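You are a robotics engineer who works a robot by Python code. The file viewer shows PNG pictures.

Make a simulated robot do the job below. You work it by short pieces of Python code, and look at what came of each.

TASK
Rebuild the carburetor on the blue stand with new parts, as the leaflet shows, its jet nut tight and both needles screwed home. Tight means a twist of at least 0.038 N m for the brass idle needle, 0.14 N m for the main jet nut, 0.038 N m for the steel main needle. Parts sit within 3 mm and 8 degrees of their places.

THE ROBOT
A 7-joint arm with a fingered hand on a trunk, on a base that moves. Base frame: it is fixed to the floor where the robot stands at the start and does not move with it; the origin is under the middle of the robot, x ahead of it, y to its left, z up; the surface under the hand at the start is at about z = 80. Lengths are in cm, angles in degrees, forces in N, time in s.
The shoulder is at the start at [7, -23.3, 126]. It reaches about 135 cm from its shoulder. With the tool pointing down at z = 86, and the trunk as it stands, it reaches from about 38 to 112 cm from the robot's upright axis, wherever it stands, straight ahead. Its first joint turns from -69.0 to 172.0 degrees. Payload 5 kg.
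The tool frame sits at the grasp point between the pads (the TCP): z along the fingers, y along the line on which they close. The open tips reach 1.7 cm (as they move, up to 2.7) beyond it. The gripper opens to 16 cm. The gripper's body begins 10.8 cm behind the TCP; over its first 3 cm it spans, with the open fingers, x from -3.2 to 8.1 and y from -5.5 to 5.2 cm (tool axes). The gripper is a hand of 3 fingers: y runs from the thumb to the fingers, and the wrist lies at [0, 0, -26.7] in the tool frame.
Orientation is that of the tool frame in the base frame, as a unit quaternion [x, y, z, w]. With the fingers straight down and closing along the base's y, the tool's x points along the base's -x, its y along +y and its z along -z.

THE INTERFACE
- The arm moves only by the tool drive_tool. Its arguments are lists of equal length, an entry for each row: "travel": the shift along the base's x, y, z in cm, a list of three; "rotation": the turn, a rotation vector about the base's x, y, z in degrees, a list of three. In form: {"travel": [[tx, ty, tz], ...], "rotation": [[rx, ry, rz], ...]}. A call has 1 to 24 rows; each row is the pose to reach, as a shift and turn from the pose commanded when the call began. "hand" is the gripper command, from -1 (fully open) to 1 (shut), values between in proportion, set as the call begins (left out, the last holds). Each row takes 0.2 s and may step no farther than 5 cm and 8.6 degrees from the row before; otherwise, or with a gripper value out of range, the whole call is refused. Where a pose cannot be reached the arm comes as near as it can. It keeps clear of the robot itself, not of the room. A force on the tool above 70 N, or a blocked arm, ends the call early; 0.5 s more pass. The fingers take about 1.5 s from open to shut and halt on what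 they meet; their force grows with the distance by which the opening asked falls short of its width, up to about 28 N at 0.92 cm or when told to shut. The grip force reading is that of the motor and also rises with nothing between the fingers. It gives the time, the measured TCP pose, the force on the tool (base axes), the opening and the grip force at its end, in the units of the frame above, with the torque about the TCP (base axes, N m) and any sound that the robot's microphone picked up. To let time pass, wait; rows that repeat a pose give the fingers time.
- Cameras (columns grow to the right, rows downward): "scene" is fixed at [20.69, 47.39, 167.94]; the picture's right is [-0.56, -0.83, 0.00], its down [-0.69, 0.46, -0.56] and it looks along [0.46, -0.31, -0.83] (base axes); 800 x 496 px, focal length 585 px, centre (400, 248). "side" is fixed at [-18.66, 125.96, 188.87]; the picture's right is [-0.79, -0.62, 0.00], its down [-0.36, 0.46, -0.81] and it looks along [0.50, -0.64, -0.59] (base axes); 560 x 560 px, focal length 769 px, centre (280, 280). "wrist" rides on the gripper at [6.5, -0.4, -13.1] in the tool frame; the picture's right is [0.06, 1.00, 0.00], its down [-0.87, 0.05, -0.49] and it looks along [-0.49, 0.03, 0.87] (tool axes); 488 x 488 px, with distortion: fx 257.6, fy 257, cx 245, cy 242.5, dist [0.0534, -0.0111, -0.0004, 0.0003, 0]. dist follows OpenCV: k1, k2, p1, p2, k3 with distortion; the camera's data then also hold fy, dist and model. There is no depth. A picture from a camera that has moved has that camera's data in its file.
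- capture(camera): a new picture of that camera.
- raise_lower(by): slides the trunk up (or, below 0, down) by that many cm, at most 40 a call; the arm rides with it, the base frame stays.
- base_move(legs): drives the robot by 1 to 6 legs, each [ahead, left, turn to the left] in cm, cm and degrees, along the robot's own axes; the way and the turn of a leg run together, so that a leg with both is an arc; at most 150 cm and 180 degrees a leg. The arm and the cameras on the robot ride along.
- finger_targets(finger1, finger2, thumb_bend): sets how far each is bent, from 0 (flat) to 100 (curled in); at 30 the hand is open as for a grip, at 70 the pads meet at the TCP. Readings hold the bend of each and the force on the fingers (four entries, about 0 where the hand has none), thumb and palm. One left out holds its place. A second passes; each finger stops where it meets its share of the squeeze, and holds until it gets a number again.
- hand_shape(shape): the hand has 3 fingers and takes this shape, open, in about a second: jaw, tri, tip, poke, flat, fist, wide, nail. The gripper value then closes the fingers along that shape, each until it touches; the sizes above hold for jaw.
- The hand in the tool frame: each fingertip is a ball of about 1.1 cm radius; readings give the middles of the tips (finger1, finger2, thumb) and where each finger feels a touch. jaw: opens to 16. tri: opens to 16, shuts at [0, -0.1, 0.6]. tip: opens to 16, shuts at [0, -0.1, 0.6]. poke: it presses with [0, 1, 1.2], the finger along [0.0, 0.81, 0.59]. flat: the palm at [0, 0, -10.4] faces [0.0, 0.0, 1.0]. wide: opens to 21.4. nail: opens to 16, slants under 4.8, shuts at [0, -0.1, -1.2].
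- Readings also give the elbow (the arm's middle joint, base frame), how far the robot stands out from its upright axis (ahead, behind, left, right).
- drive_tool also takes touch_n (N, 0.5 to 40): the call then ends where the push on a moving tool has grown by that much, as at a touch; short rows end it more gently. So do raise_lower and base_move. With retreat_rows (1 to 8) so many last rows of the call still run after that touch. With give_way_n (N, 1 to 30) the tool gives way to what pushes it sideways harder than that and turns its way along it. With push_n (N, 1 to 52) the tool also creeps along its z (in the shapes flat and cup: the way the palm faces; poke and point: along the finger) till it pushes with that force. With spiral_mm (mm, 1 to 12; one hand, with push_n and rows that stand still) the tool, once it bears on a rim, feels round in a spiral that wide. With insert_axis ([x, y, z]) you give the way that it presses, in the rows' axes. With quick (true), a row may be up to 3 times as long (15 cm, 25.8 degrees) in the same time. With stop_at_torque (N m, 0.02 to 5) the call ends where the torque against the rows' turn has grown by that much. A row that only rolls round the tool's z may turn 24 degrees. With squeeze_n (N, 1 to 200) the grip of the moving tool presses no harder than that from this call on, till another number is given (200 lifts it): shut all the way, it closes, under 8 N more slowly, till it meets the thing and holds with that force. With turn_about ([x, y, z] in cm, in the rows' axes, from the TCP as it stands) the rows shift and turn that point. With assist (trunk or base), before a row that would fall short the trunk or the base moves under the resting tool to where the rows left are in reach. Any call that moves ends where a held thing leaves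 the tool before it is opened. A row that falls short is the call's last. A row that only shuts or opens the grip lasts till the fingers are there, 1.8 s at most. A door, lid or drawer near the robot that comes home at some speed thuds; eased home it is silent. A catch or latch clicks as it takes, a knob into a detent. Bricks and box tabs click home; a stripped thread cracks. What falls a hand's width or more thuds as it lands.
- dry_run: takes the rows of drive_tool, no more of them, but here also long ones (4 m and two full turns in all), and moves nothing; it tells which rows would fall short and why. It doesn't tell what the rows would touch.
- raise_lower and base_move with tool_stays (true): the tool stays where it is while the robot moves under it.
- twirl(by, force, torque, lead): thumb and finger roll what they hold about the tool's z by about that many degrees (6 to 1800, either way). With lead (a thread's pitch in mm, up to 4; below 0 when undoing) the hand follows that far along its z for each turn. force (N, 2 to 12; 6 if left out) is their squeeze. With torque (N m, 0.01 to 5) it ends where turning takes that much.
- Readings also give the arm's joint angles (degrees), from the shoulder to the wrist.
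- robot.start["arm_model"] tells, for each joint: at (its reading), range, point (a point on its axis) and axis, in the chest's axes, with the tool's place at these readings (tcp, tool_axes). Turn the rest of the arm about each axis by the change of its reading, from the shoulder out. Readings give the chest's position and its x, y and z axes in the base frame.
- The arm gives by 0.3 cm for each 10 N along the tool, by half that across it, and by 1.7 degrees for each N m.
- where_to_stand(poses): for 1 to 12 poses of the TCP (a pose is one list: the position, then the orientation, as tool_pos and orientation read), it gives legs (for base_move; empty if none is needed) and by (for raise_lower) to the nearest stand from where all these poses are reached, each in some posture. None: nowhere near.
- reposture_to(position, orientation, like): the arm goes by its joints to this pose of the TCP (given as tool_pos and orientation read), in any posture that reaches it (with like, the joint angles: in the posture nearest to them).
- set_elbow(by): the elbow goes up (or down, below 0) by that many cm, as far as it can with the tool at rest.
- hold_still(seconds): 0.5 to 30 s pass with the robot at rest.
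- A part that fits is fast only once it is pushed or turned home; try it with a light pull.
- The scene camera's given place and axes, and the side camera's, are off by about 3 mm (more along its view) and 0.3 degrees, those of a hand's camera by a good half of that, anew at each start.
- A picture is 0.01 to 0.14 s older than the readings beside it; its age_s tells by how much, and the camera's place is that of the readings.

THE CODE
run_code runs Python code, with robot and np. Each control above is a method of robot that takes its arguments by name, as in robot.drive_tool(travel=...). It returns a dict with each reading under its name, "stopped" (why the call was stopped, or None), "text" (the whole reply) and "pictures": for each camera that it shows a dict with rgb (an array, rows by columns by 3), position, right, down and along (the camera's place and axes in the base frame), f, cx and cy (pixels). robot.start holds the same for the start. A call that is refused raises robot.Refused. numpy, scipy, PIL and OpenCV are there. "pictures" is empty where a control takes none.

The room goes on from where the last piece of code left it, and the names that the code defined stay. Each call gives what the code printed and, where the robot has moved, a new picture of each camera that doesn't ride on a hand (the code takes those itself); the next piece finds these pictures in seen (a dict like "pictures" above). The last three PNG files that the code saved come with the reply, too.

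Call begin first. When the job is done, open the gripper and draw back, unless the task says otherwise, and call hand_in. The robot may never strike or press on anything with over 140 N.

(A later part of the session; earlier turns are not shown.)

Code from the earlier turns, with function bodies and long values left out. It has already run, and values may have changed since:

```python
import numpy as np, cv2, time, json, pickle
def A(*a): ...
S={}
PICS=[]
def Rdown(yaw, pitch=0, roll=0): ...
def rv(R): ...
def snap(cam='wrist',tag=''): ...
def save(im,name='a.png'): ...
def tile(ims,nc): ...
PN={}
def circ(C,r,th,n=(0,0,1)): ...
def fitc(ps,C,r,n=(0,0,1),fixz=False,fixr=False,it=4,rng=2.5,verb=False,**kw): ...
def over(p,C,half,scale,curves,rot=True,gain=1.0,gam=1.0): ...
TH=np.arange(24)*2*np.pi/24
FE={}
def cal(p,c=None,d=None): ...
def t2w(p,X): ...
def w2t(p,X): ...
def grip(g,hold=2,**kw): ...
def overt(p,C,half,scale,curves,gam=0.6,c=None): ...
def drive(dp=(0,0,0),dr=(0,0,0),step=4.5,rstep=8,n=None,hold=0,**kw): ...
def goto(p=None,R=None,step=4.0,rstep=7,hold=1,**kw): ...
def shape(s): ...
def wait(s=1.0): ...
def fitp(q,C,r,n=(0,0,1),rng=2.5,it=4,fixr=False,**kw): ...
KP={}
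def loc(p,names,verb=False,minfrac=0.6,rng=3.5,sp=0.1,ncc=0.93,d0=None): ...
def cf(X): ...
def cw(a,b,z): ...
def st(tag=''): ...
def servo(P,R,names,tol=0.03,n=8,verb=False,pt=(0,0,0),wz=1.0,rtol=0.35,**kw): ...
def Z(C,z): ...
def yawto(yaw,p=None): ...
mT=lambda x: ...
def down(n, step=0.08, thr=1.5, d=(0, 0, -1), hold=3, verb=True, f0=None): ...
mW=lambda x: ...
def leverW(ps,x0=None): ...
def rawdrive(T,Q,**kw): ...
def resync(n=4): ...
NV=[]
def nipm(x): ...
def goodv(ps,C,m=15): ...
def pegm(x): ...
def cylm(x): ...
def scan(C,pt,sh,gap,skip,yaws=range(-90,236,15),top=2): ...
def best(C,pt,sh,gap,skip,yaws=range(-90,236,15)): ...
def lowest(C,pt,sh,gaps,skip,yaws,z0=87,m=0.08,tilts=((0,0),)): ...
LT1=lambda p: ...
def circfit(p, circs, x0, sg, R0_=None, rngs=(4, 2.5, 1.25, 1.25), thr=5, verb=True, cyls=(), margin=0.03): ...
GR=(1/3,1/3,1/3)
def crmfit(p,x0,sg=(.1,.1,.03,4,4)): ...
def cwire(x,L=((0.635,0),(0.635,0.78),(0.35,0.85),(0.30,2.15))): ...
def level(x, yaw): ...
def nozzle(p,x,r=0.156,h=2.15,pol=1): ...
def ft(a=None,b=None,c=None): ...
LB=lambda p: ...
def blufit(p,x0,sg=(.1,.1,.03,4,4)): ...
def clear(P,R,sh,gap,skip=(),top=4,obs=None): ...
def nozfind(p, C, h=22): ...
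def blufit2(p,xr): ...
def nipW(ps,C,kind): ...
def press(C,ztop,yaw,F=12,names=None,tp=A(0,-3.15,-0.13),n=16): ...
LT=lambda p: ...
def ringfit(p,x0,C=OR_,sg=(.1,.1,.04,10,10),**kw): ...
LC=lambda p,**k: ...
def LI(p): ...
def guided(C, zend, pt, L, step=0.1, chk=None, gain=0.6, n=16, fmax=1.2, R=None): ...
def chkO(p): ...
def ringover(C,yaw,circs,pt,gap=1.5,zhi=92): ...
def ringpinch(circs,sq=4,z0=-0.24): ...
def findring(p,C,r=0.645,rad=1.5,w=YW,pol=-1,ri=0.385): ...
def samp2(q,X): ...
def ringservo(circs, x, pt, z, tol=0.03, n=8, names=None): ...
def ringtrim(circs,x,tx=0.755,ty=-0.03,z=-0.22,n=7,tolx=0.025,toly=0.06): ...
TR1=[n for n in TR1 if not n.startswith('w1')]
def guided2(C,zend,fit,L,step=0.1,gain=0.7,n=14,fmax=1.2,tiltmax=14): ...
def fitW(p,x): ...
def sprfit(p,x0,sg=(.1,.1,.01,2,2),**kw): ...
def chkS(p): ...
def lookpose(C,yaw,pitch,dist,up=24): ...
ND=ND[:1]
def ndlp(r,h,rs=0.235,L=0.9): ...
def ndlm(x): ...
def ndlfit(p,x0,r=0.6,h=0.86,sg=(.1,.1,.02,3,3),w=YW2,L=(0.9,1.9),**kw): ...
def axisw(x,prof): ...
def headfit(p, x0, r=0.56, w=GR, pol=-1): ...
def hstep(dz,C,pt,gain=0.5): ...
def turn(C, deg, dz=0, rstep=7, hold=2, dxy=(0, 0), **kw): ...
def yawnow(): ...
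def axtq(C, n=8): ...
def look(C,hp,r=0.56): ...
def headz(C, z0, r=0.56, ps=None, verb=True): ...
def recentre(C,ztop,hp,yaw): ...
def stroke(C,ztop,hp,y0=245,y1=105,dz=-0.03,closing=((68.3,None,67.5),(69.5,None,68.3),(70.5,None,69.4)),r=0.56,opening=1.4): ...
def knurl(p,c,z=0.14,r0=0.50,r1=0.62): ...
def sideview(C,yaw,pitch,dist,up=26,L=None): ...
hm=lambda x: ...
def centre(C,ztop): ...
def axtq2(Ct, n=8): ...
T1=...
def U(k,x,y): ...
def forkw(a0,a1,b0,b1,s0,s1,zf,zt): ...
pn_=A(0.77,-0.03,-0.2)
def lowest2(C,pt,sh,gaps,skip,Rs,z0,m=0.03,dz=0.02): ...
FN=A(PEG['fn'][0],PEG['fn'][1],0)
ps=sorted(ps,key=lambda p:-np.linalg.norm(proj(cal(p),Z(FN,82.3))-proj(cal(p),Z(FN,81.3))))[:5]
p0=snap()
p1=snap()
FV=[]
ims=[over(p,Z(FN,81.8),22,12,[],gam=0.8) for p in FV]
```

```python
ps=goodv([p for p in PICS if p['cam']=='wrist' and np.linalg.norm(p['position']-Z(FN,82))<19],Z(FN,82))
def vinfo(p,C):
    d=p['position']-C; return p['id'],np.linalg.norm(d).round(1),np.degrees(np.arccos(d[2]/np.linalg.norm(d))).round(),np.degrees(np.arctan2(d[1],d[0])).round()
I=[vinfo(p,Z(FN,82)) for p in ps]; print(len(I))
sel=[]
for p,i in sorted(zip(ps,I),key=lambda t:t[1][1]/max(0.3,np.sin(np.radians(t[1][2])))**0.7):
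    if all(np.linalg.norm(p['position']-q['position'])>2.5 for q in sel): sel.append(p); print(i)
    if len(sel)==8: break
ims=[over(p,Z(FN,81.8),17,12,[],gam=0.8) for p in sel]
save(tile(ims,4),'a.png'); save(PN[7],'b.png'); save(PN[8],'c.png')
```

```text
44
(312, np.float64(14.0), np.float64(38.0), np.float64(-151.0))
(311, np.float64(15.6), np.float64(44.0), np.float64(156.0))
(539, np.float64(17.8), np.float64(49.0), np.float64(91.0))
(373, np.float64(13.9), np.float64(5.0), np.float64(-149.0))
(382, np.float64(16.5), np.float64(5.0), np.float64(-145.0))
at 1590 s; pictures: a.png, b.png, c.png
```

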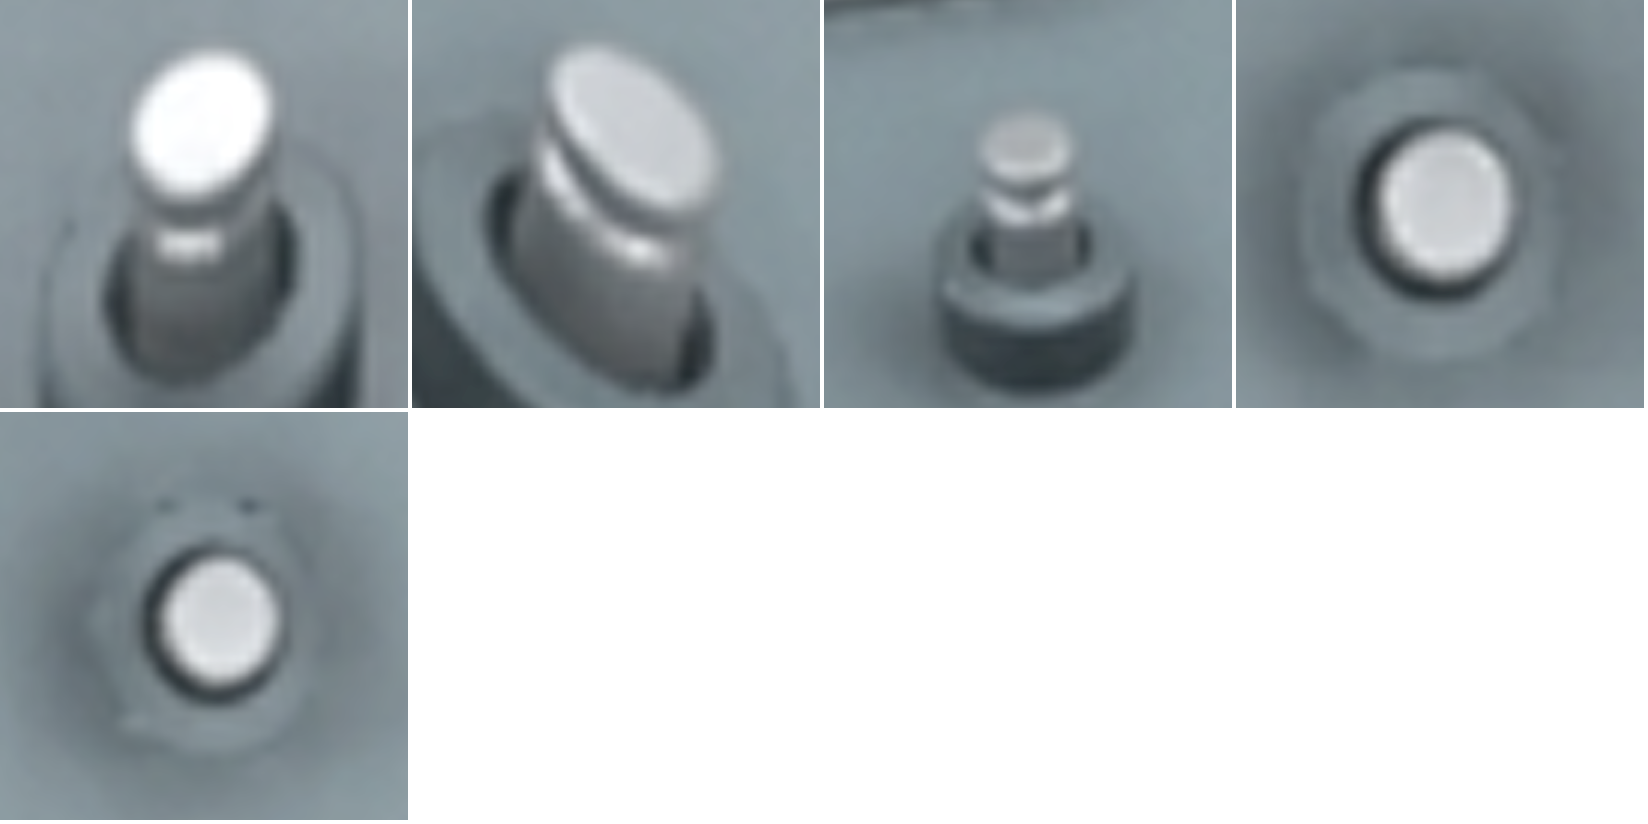

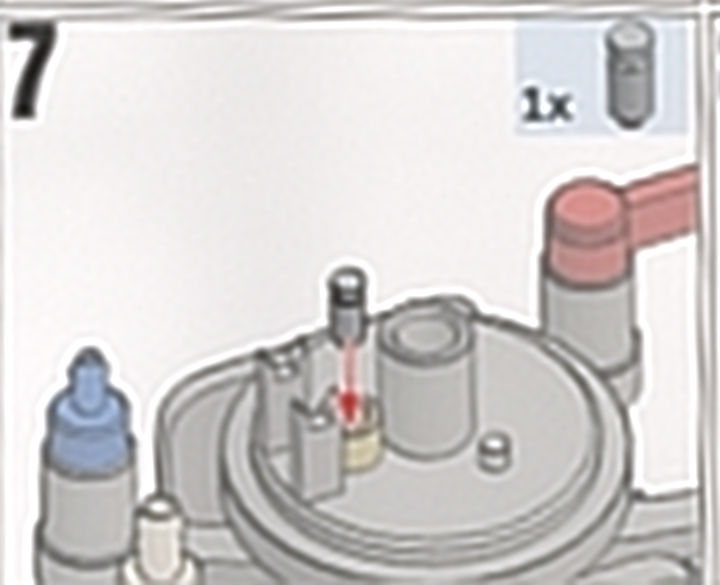

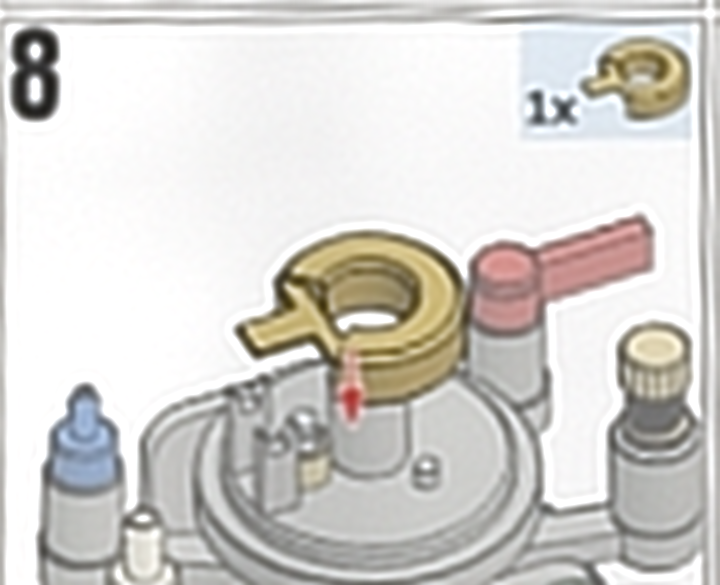

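```python
for p in sel: print(p['id'],p.get('d'))
xf=fitc(sel[:4],Z(FN,82.18),0.24,pol=-1,verb=True); print(cf(xf[:3]),xf[3])
yaw=20; R=Rdown(yaw)
shape('nail'); grip(1.0)
yawto(yaw,Z(FN,90)-R@pn_); goto(Z(FN,84)-R@pn_,R,step=2); goto(Z(FN,82.9)-R@pn_,R,step=1)
p=servo(Z(xf[:3],82.6),R,LT,pt=pn_,tol=0.03,wz=0.5,verb=True)
y,g=fitp(cal(p),xf[:3],xf[3],pol=-1); print(y,g,'tool',w2t(p,y[:3]))
save(overt(p,A(0.77,0,0),40,10,[A(0.77,-0.03,-0.2),w2t(p,circ(y[:3],y[3],TH))]),'a.png')
```

```text
312 [-0.055 -0.042  0.055 -0.019  0.005  0.087]
311 [-0.032  0.094 -0.078 -0.005  0.026  0.018]
539 None
373 [ 0.009 -0.007  0.042 -0.083  0.002 -0.07 ]
382 None
[66.459 46.517 82.159  0.235] n 128 med 0.164
[ 2.631 18.986 82.159] 0.234521685913489
 servo [-0.124  0.041 -0.154] [-0.214 -0.024 -0.057] 2
 servo [0.095 0.026 0.063] [-0.275  0.099 -0.028] 2
 servo [0.01  0.027 0.023] [ 0.424  0.145 -0.125] 2
 servo [-0.018  0.037 -0.076] [-0.146 -0.108 -0.041] 2
 servo [ 0.009  0.019 -0.085] [-0.164 -0.119 -0.05 ] 2
 servo [-0.011  0.005  0.068] [-0.22  -0.027 -0.132] 2
 servo [ 0.008 -0.024  0.01 ] [ 0.133 -0.415  0.365] 2
 servo [-0.029 -0.015  0.011] [-0.062  0.192 -0.053] 2
 servo [-0.024 -0.015  0.014] [-0.068  0.16  -0.042] 2
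servo end [-0.024 -0.015  0.014] [-0.068  0.16  -0.042] it 8 n 2
[66.474 46.512 82.159  0.227] 1.0 tool [ 0.786 -0.046  0.227]
at 1602 s; pictures: scene, side, a.png
```

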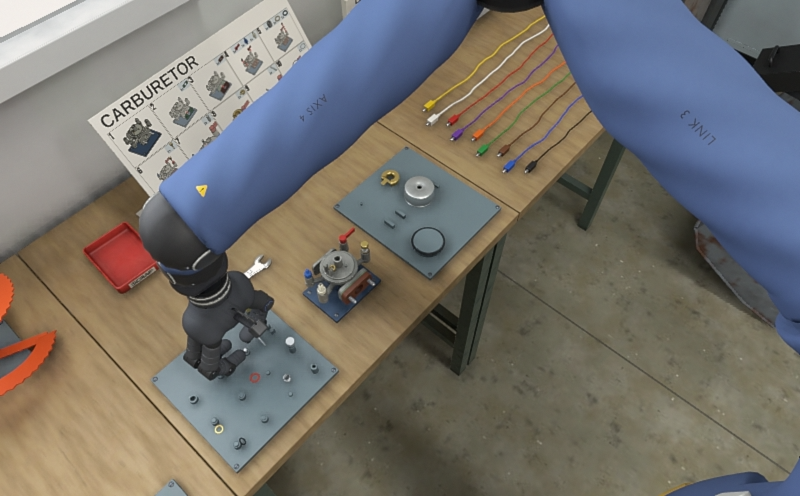

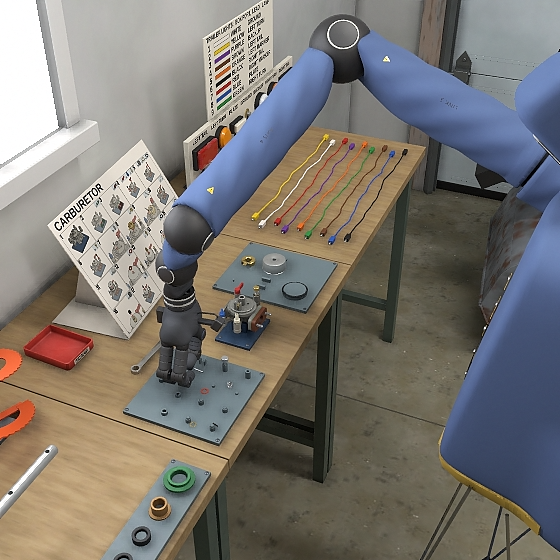

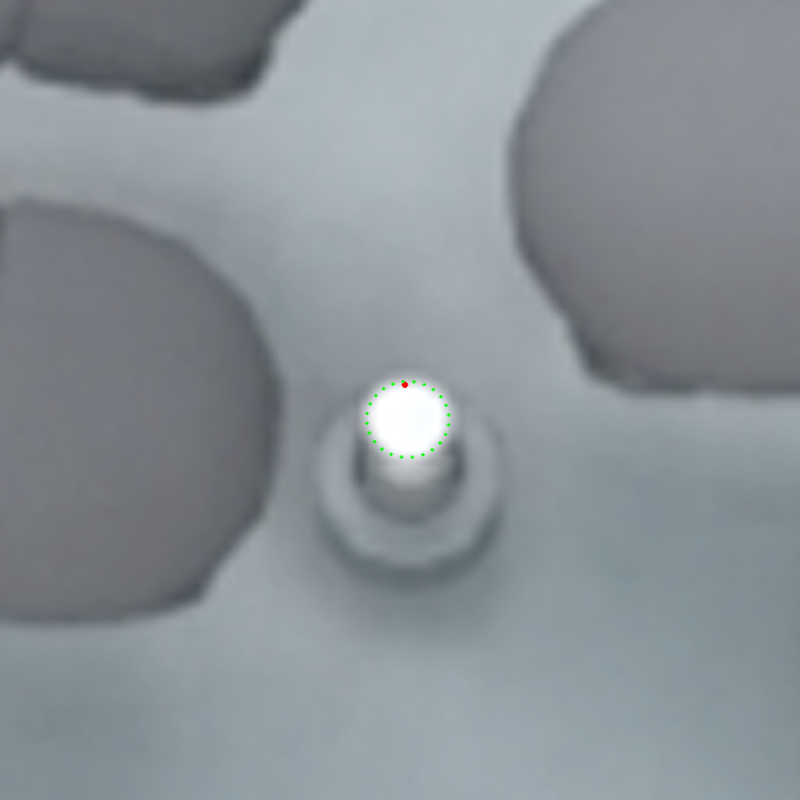

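```python
print(TR1); print({k:(cf(FE[k]['x'][:3]).round(2),FE[k]['x'][3].round(2)) for k in TR1}); print(list(KP))
loc(p,TR1,minfrac=0.6,verb=True)
save(over(p,t2w(p,A(3,0,0)),(244,200),3,[circ(FE[k]['x'][:3],FE[k]['x'][3],TH) for k in TR1],gam=0.8),'a.png')
```

```text
['t1s0', 't1s1', 't1s2', 't1s3', 'red_i', 'red_o', 'w2_o', 'cH_i']
{'t1s0': (array([10.01, 31.38, 80.84]), np.float64(0.43)), 't1s1': (array([ 9.93, 11.77, 80.89]), np.float64(0.41)), 't1s2': (array([-9.84, 31.41, 80.86]), np.float64(0.43)), 't1s3': (array([-9.87, 11.81, 80.9 ]), np.float64(0.42)), 'red_i': (array([-1.55, 20.87, 80.96]), np.float64(0.45)), 'red_o': (array([-1.55, 20.87, 80.96]), np.float64(0.79)), 'w2_o': (array([-3.72, 29.7 , 80.92]), np.float64(0.65)), 'cH_i': (array([ 2.68, 29.4 , 81.62]), np.float64(0.41))}
['kFL', 'kFR', 'kPL', 'kPR', 'kcream', 'kidle', 'kseat', 'kblue', 'klever', 'kpeg', 'kcreamB', 'kidleB', 'ktube', 'kt1', 'kt2']
loc [ 0.015 -0.086 -0.011 -0.008 -0.001 -0.001] sd [0.016 0.023 0.079] red_i:0.01 red_o:0.00
at 1602 s; pictures: a.png
```

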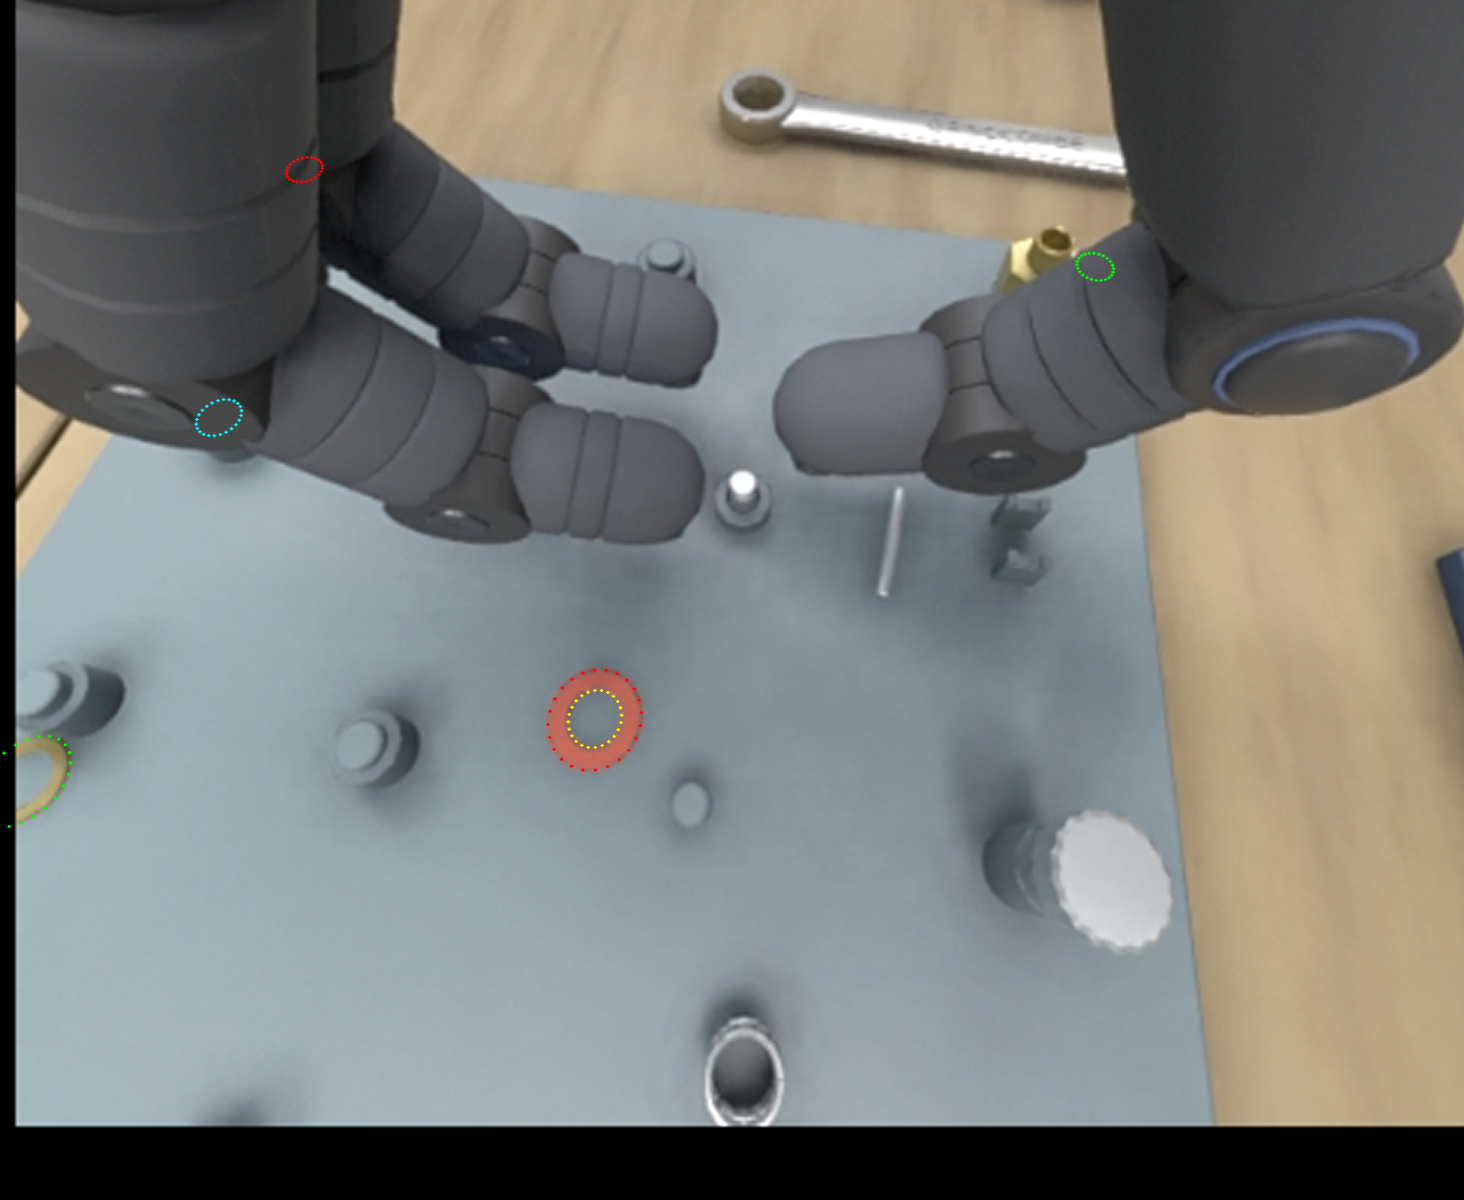

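```python
cand=[q for q in PICS[300:] if q['cam']=='wrist' and np.linalg.norm(q['position']-cw(0,21,82))<30]
W1=[]
for q in cand:
    if all(np.linalg.norm(q['position']-u['position'])>2.0 or np.linalg.norm(rv(q['tR']@u['tR'].T))>15 for u in W1):
        d0=q.get('d'); 
        import io,contextlib
        with contextlib.redirect_stdout(io.StringIO()): n=loc(q,TR1,minfrac=0.7)
        if n>=4 and q['sd'][2]<0.04: W1.append(q)
        elif d0 is not None: q['d']=d0
print(len(W1),[q['id'] for q in W1])
NEW={'fn_t':(Z(FN,82.16),0.235,dict(pol=-1)),'p4_t':(cw(-2.55,18.98,81.5),0.3,dict(pol=0)),'p3_t':(cw(-2.55,24.18,82.05),0.33,dict(pol=0)),'st_t':(A(62.707,40.056,84.30),0.7,dict(pol=-1)),'p7_t':(cw(-7.75,18.98,81.5),0.3,dict(pol=0))}
ims=[]
for k,(C,r,kw) in NEW.items():
    vs=goodv(W1,C); x=fitc(vs,C,r,verb=True,**kw); print(k,len(vs),cf(x[:3]),x[3]); FE[k]=dict(x=x,kw=kw)
    ims+= [over(q,x[:3],20,6,[circ(x[:3],x[3],TH)],gam=0.8) for q in (vs[:5]+[p])]
save(tile(ims,6),'a.png')
```

```text
18 [307, 308, 309, 310, 313, 314, 331, 341, 344, 353, 356, 410, 455, 522, 532, 577, 586, 772]
[66.479 46.509 82.143  0.235] n 448 med 0.124
fn_t 14 [ 2.648 18.973 82.143] 0.23502732116505431
[61.442 45.208 81.228  0.277] n 409 med 0.215
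p4_t 14 [-2.554 18.987 81.228] 0.2771923584907049
[60.138 50.243 81.925  0.313] n 286 med 0.173
p3_t 10 [-2.544 24.188 81.925] 0.31267685121600863
[62.76  40.099 84.253  0.665] n 218 med 0.305
st_t 7 [-2.569 13.711 84.253] 0.6653337070327467
[56.417 43.91  81.246  0.276] n 270 med 0.269
p7_t 9 [-7.744 19.    81.246] 0.27649344094672995
at 1602 s; pictures: a.png
```

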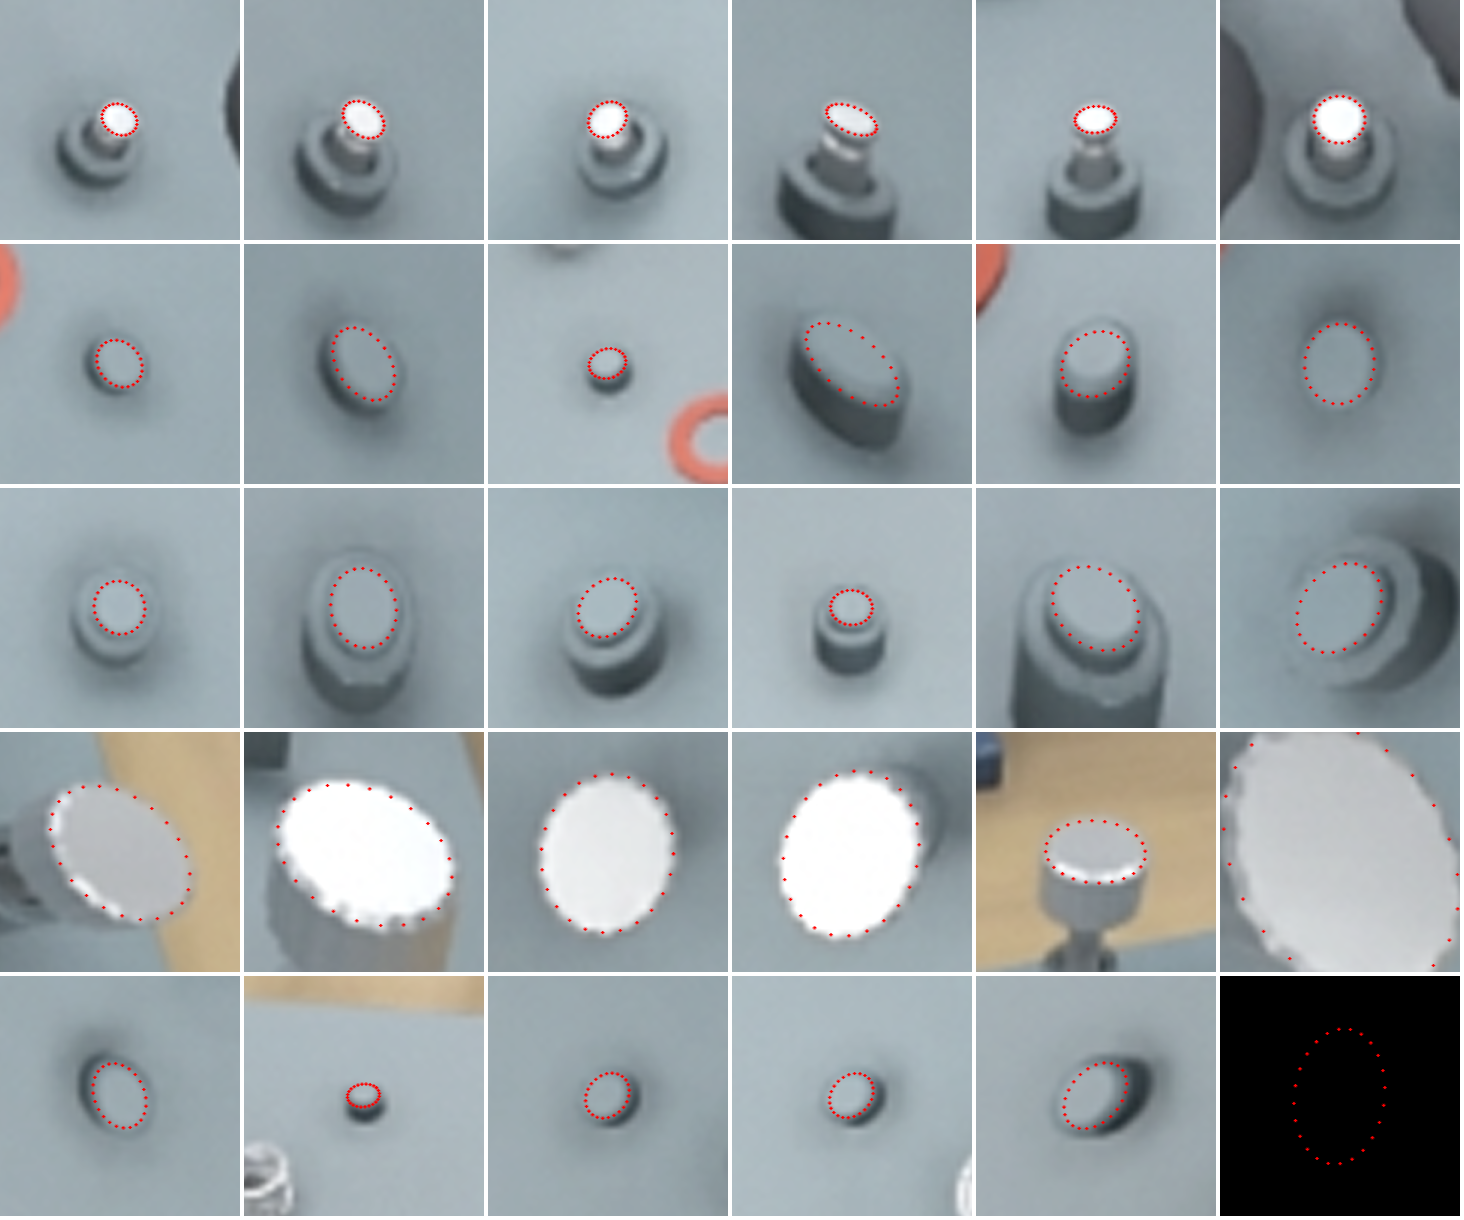

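```python
TR1+=['p4_t','p3_t','st_t','p7_t']
LTn=lambda p,**k: loc(p,TR1+['fn_t'],minfrac=0.6,**k)
FNt=FE['fn_t']['x'][:3].copy()
LTn(p,verb=True); print(w2t(p,FNt))
grip(0.6)
p=servo(Z(FNt,82.30),R,LTn,pt=pn_,tol=0.03,wz=0.5,n=4); st()
p=servo(Z(FNt,82.01),R,LTn,pt=pn_,tol=0.025,wz=0.7,n=8,verb=True); st()
LTn(p,verb=True); print('top in tool',w2t(p,FNt))
pa=p
save(overt(p,A(0.77,0,0),40,10,[A(0.77,-0.03,-0.2),w2t(p,circ(FNt,0.235,TH))]),'a.png')
```

```text
loc [ 0.018 -0.092 -0.009  0.007  0.004  0.019] sd [0.015 0.015 0.013] red_i:0.04 red_o:0.04 p4_t:0.33 p3_t:0.07 fn_t:0.10
[ 0.783 -0.049  0.245]
servo end [-0.03  -0.042  0.104] [-0.053  0.285 -0.174] it 4 n 6
 z 82.06 gap 0.54 gf 0.0 ff [0.0, 0.0, 0.0, 0.0, 0.0, 0.1] F [0.2, -0.7, 0.3] T [0.0, 0.01, -0.01] tips [[1.57, 1.43, -1.02], [-1.43, 1.42, -1.2], [0.0, -1.42, -1.32]]  
 servo [-0.03  -0.041 -0.184] [-0.051  0.281 -0.17 ] 6
 servo [-0.038 -0.009 -0.13 ] [-0.117  0.139 -0.098] 5
 servo [-0.005  0.071 -0.019] [-0.011  0.161 -0.064] 5
 servo [ 0.07   0.009 -0.008] [ 0.006  0.146 -0.021] 5
 servo [ 0.012 -0.052  0.019] [-0.067  0.137 -0.133] 4
 servo [ 0.008 -0.048  0.016] [-0.067  0.14  -0.131] 4
 servo [-0.088  0.015 -0.011] [-0.076  0.142 -0.092] 5
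 servo [0.054 0.026 0.028] [-0.137  0.182 -0.104] 5
 servo [-0.029 -0.02  -0.034] [0.081 0.001 0.209] 5
servo end [-0.029 -0.02  -0.034] [0.081 0.001 0.209] it 8 n 5
 z 81.94 gap 0.54 gf 0.0 ff [0.0, 0.1, 0.1, 0.0, 0.0, 0.0] F [0.3, 0.6, 0.2] T [-0.02, 0.01, 0.01] tips [[1.57, 1.43, -1.02], [-1.43, 1.42, -1.2], [0.0, -1.42, -1.32]]  
loc [-0.034  0.028 -0.053  0.014  0.025 -0.035] sd [0.015 0.014 0.012] red_i:0.20 red_o:0.19 p4_t:0.25 p3_t:0.06 fn_t:0.12
top in tool [ 0.804 -0.039 -0.299]
at 1610 s; pictures: scene, side, a.png
```

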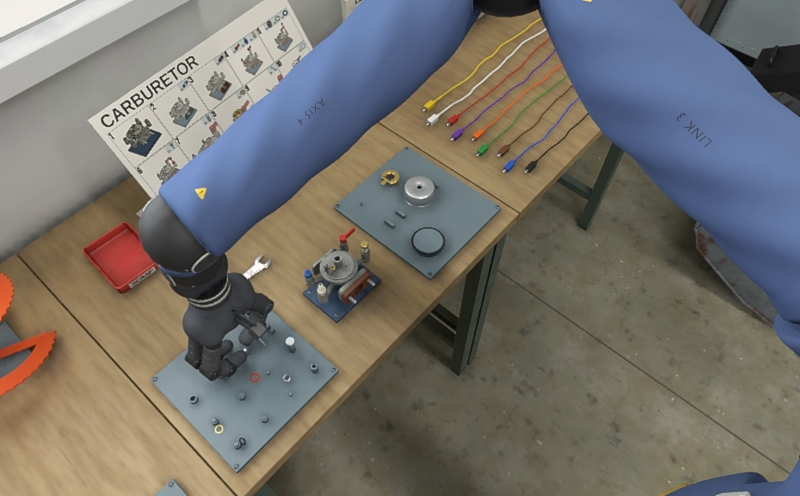

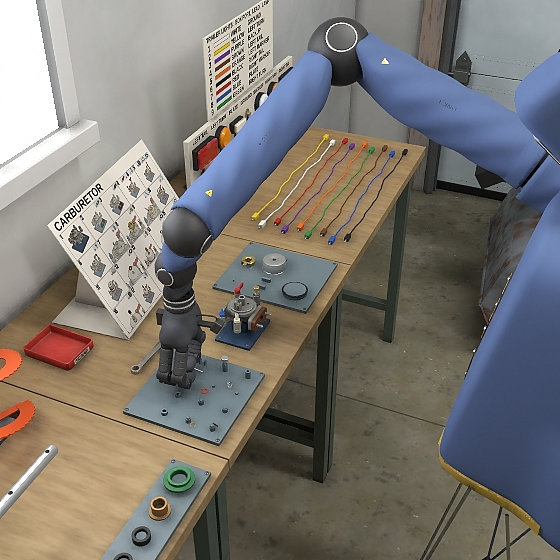

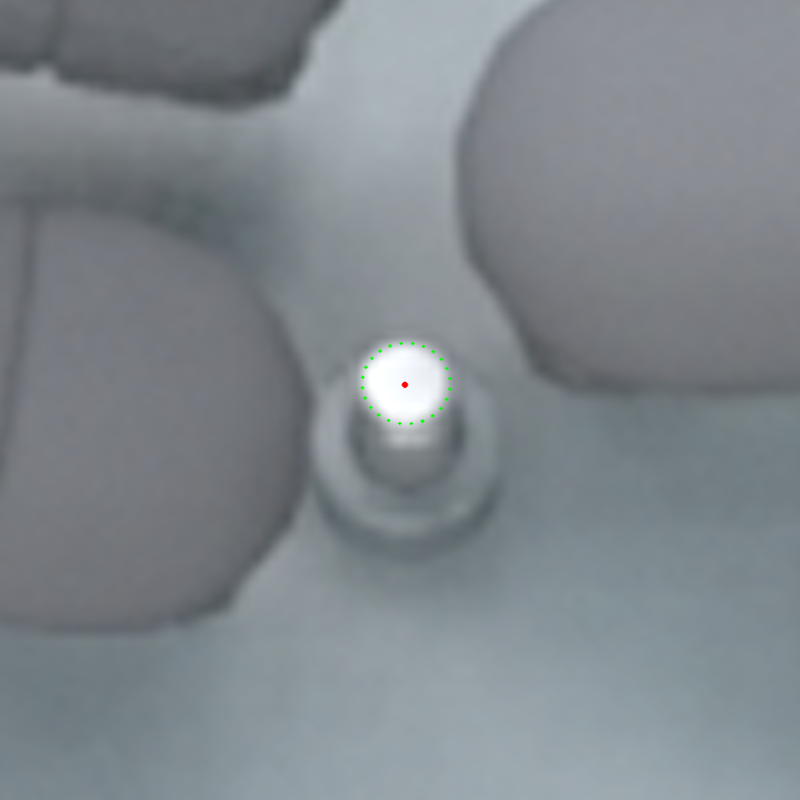

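```python
drive(hand=1,hold=6,squeeze_n=2.5); st(); print(S['r'].get('touch'))
pb=snap(); LT(pb)
save(tile([overt(q,A(0.77,0,0),30,12,[A(0.77,-0.03,-0.2)]) for q in(pa,pb)],2),'a.png')
```

```text
z 81.94 gap 0.01 gf 2.5 ff [1.2, 0.0, 0.1, 0.0, 1.1, 0.1] F [0.2, 0.06, -0.01] T [0.0, -0.02, 0.03] tips [[1.48, 0.95, -1.2], [-1.45, 0.76, -1.26], [-0.06, -1.13, -1.33]]  {'touch': [[0.92, 0.17, -0.17], None, [0.72, -0.17, -0.28]]}
[[0.92, 0.17, -0.17], None, [0.72, -0.17, -0.28]]
at 1612 s; pictures: scene, side, a.png
```

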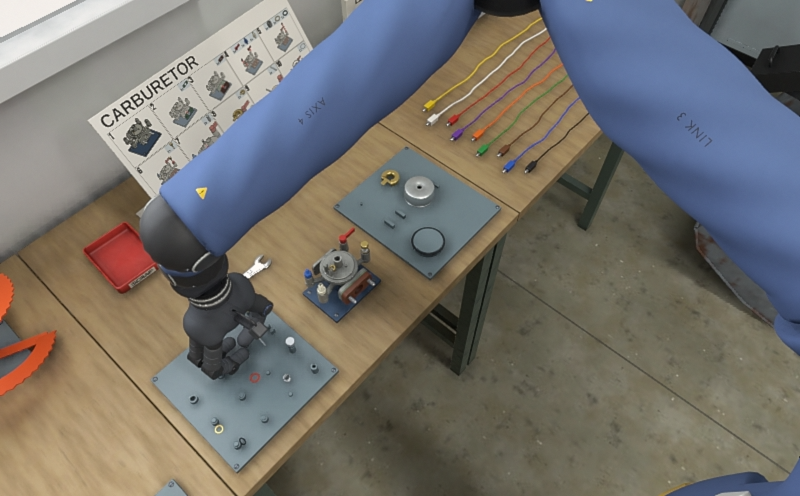

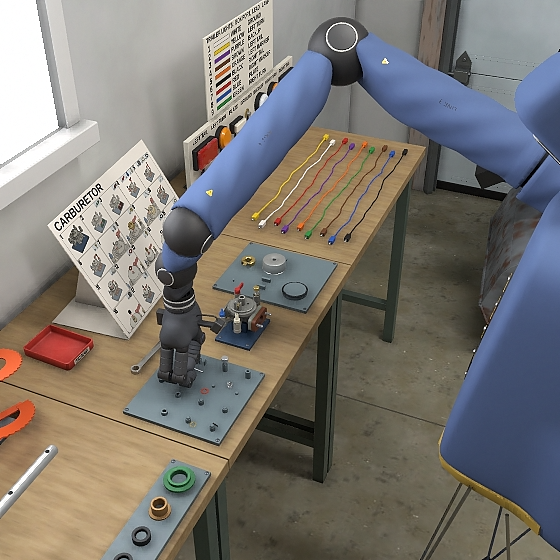

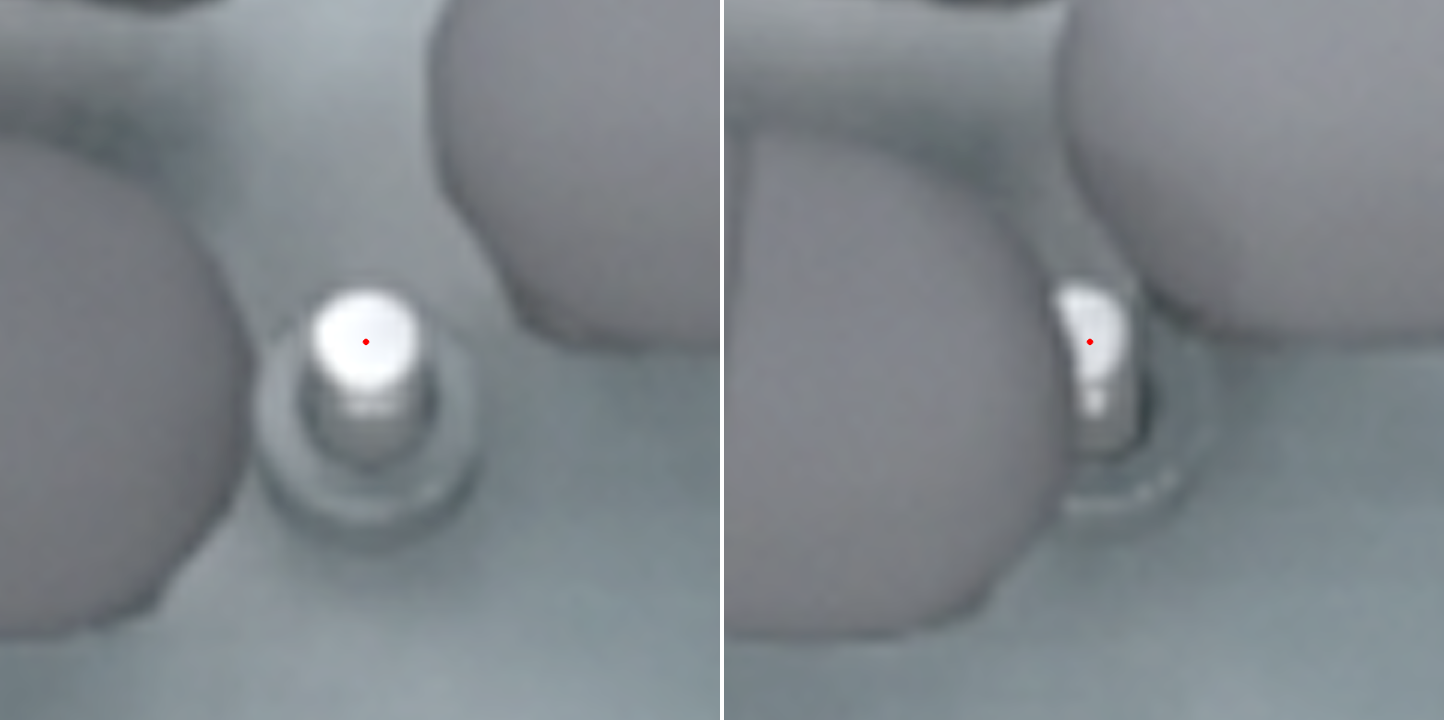

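```python
drive((0,0,0.28),hold=2); st(); pc=snap(); LT(pc)
wait(4); st(); pd=snap(); LT(pd)
wait(6); st(); pe=snap(); LT(pe)
save(tile([overt(q,A(0.85,0,0),18,11,[A(0.77,-0.03,-0.2)]) for q in(pb,pc,pd,pe)],4),'a.png')
```

```text
z 82.25 gap 0.01 gf 3.0 ff [1.2, 0.1, 0.1, 0.0, 1.2, 0.1] F [0.23, 0.28, 0.19] T [0.02, -0.01, -0.05] tips [[1.48, 0.95, -1.2], [-1.45, 0.76, -1.26], [-0.06, -1.13, -1.33]]  {'touch': [[0.87, 0.25, -0.29], None, [0.7, -0.16, -0.16]]}
 z 82.24 gap 0.01 gf 2.8 ff [1.2, 0.0, 0.0, 0.0, 1.1, 0.0] F [0.05, 0.07, -0.05] T [0.0, 0.0, 0.03] tips [[1.48, 0.95, -1.2], [-1.45, 0.76, -1.26], [-0.06, -1.13, -1.33]]  {'touch': [[0.85, 0.16, -0.18], None, [0.74, -0.21, -0.23]]}
 z 82.24 gap 0.01 gf 2.8 ff [1.2, 0.0, 0.0, 0.0, 1.1, 0.0] F [0.13, -0.03, -0.02] T [-0.04, 0.01, -0.01] tips [[1.48, 0.95, -1.2], [-1.45, 0.76, -1.26], [-0.06, -1.13, -1.33]]  {'touch': [[0.93, 0.24, -0.12], None, [0.63, -0.2, -0.17]]}
at 1622 s; pictures: scene, side, a.png
```

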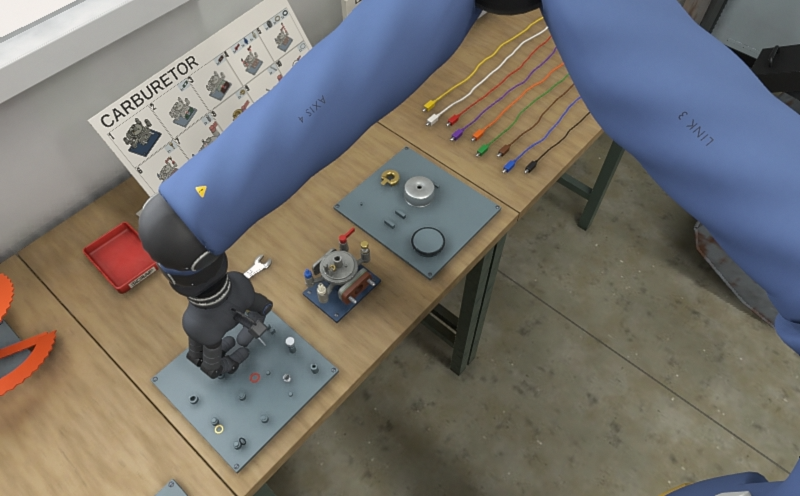

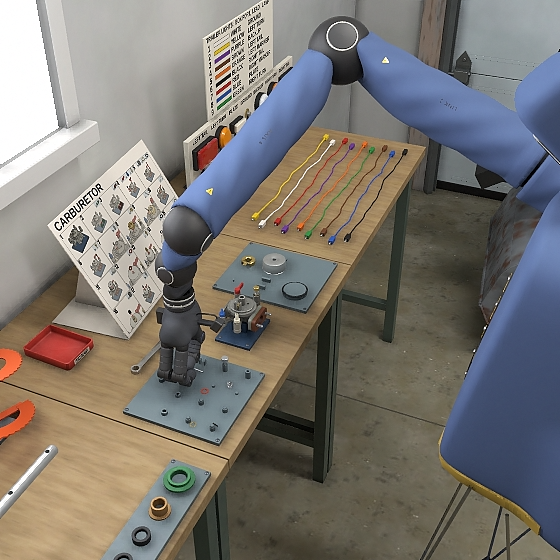

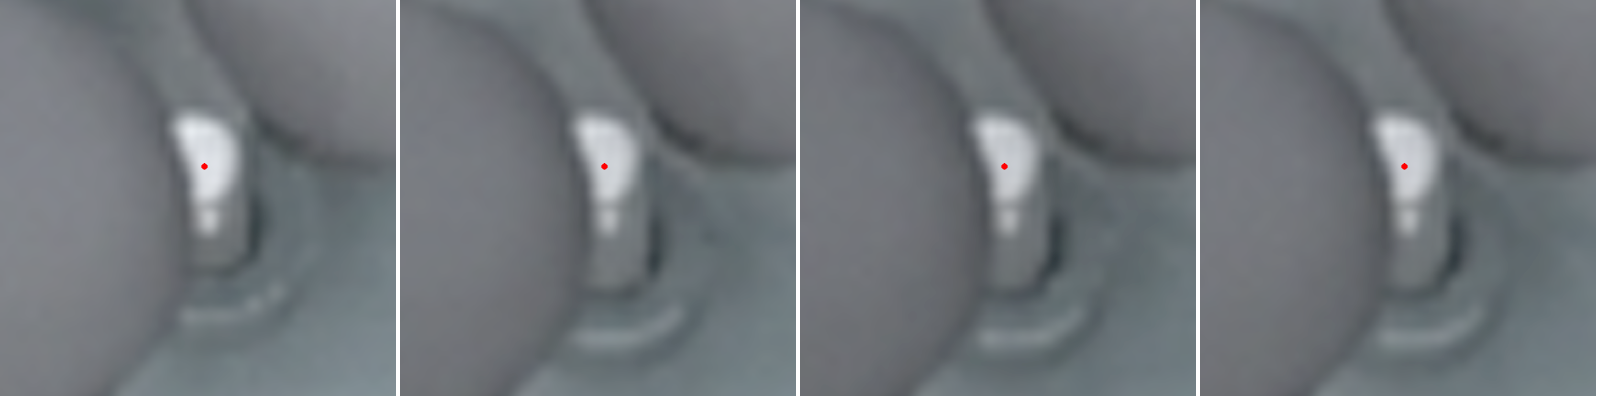

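```python
drive((0,0,0.6),step=0.2,hold=1); st(); pf=snap(); LT(pf)
drive((0,0,1.0),step=0.4,hold=1); pg=snap(); LT(pg)
drive((0,0,5.0),step=0.8,hold=1); st(); ph=snap()
save(tile([overt(q,A(0.85,0,0.2),18,11,[A(0.77,-0.03,-0.2)]) for q in(pe,pf,pg,ph)],4),'a.png')
```

```text
z 82.75 gap 0.01 gf 3.0 ff [1.2, 0.0, 0.0, 0.0, 1.2, 0.1] F [0.6, -0.7, 0.2] T [0.0, -0.01, 0.0] tips [[1.48, 0.95, -1.2], [-1.45, 0.76, -1.26], [-0.06, -1.13, -1.33]]  {'touch': [[0.85, 0.22, -0.22], None, [0.73, -0.2, -0.15]]}
 z 88.91 gap 0.01 gf 2.8 ff [1.2, 0.0, 0.0, 0.1, 1.3, 0.0] F [-0.5, -0.1, -0.5] T [-0.02, -0.01, -0.02] tips [[1.48, 0.95, -1.2], [-1.45, 0.76, -1.26], [-0.06, -1.13, -1.33]]  {'touch': [[0.85, 0.17, -0.18], None, [0.68, -0.22, -0.15]]}
at 1626 s; pictures: scene, side, a.png
```

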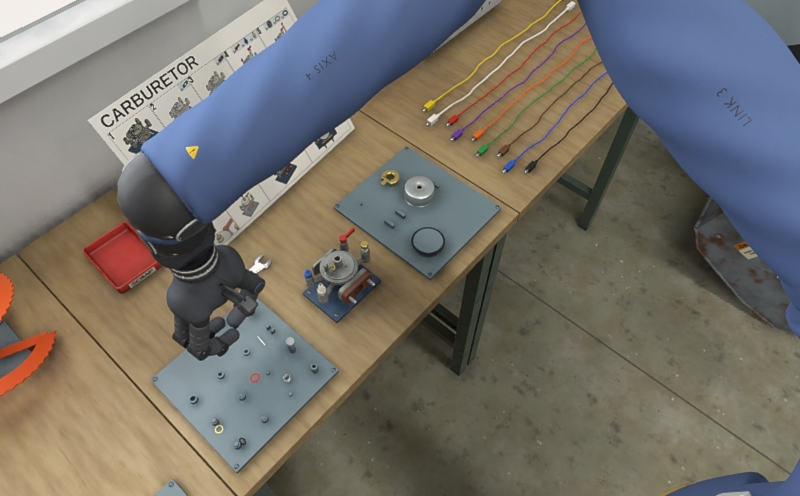

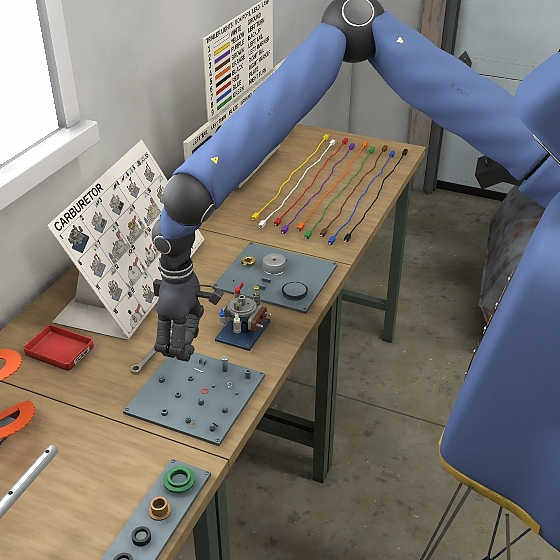

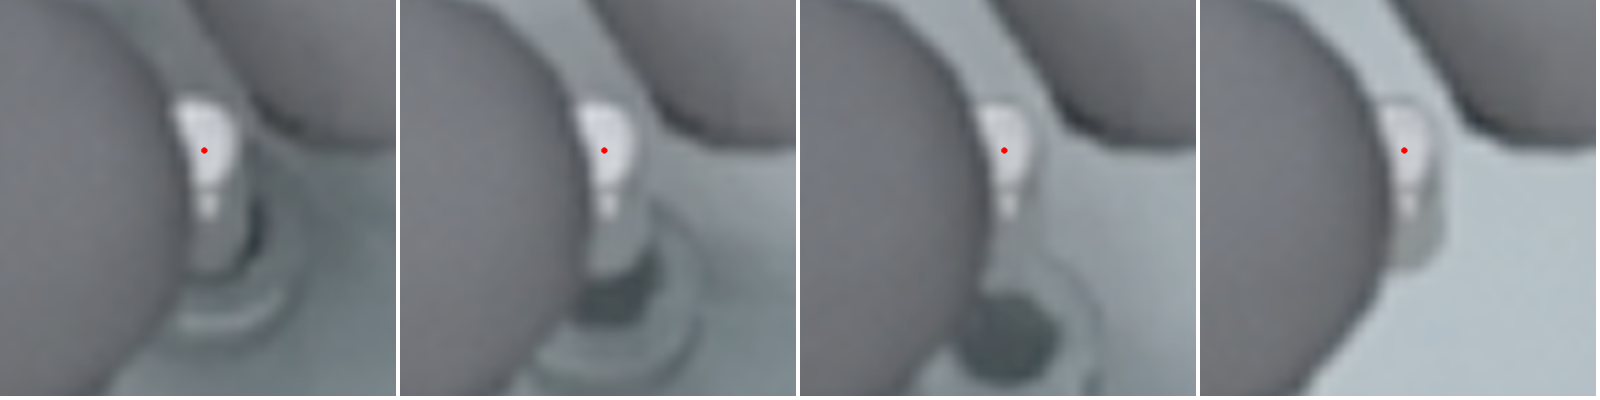

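```python
def fnfit(p,x0,L=0.95,sg=(.1,.1,.002,8,8),**kw):
    return circfit(p,[(0.215,0,'all',dict(w=GR,pol=-1,thr=8)),(0.24,-L,'near',dict(w=None,thr=4))],x0,sg,cyls=[(0.24,-L,-0.3,dict(w=None,thr=4))],rngs=(1.5,1.25),margin=-0.02,**kw)
ims=[]
for L in(0.8,0.9,1.0):
    x,inf=fnfit(ph,A(0.8,0.0,-0.30,0,0),L); print(L,'bottom',x[:3]+inf['R']@A(0,0,-L),'tip',x[:3]+inf['R']@A(0,0,-1.25))
    ims.append(overt(ph,A(0.85,0,0.2),14,18,[inf['good']],gam=1))
save(tile(ims,3),'a.png')
save(cv2.resize(PN[7][10:140,570:690],None,fx=5,fy=5,interpolation=cv2.INTER_CUBIC),'b.png')
```

```text
circfit [ 0.806  0.048 -0.3    4.53   7.283] sd [0.01  0.012 0.002 1.18  1.379] n 13 inl 10
0.8 bottom [ 0.907 -0.015  0.491] tip [ 0.964 -0.051  0.936]
circfit [ 0.802  0.053 -0.3    4.379  3.816] sd [0.009 0.011 0.002 0.979 1.08 ] n 14 inl 13
0.9 bottom [ 0.862 -0.016  0.595] tip [ 0.885 -0.042  0.944]
circfit [ 0.8    0.056 -0.3    4.049  0.939] sd [0.009 0.011 0.002 0.848 0.915] n 14 inl 14
1.0 bottom [ 0.817 -0.015  0.697] tip [ 0.821 -0.032  0.947]
at 1626 s; pictures: a.png, b.png
```

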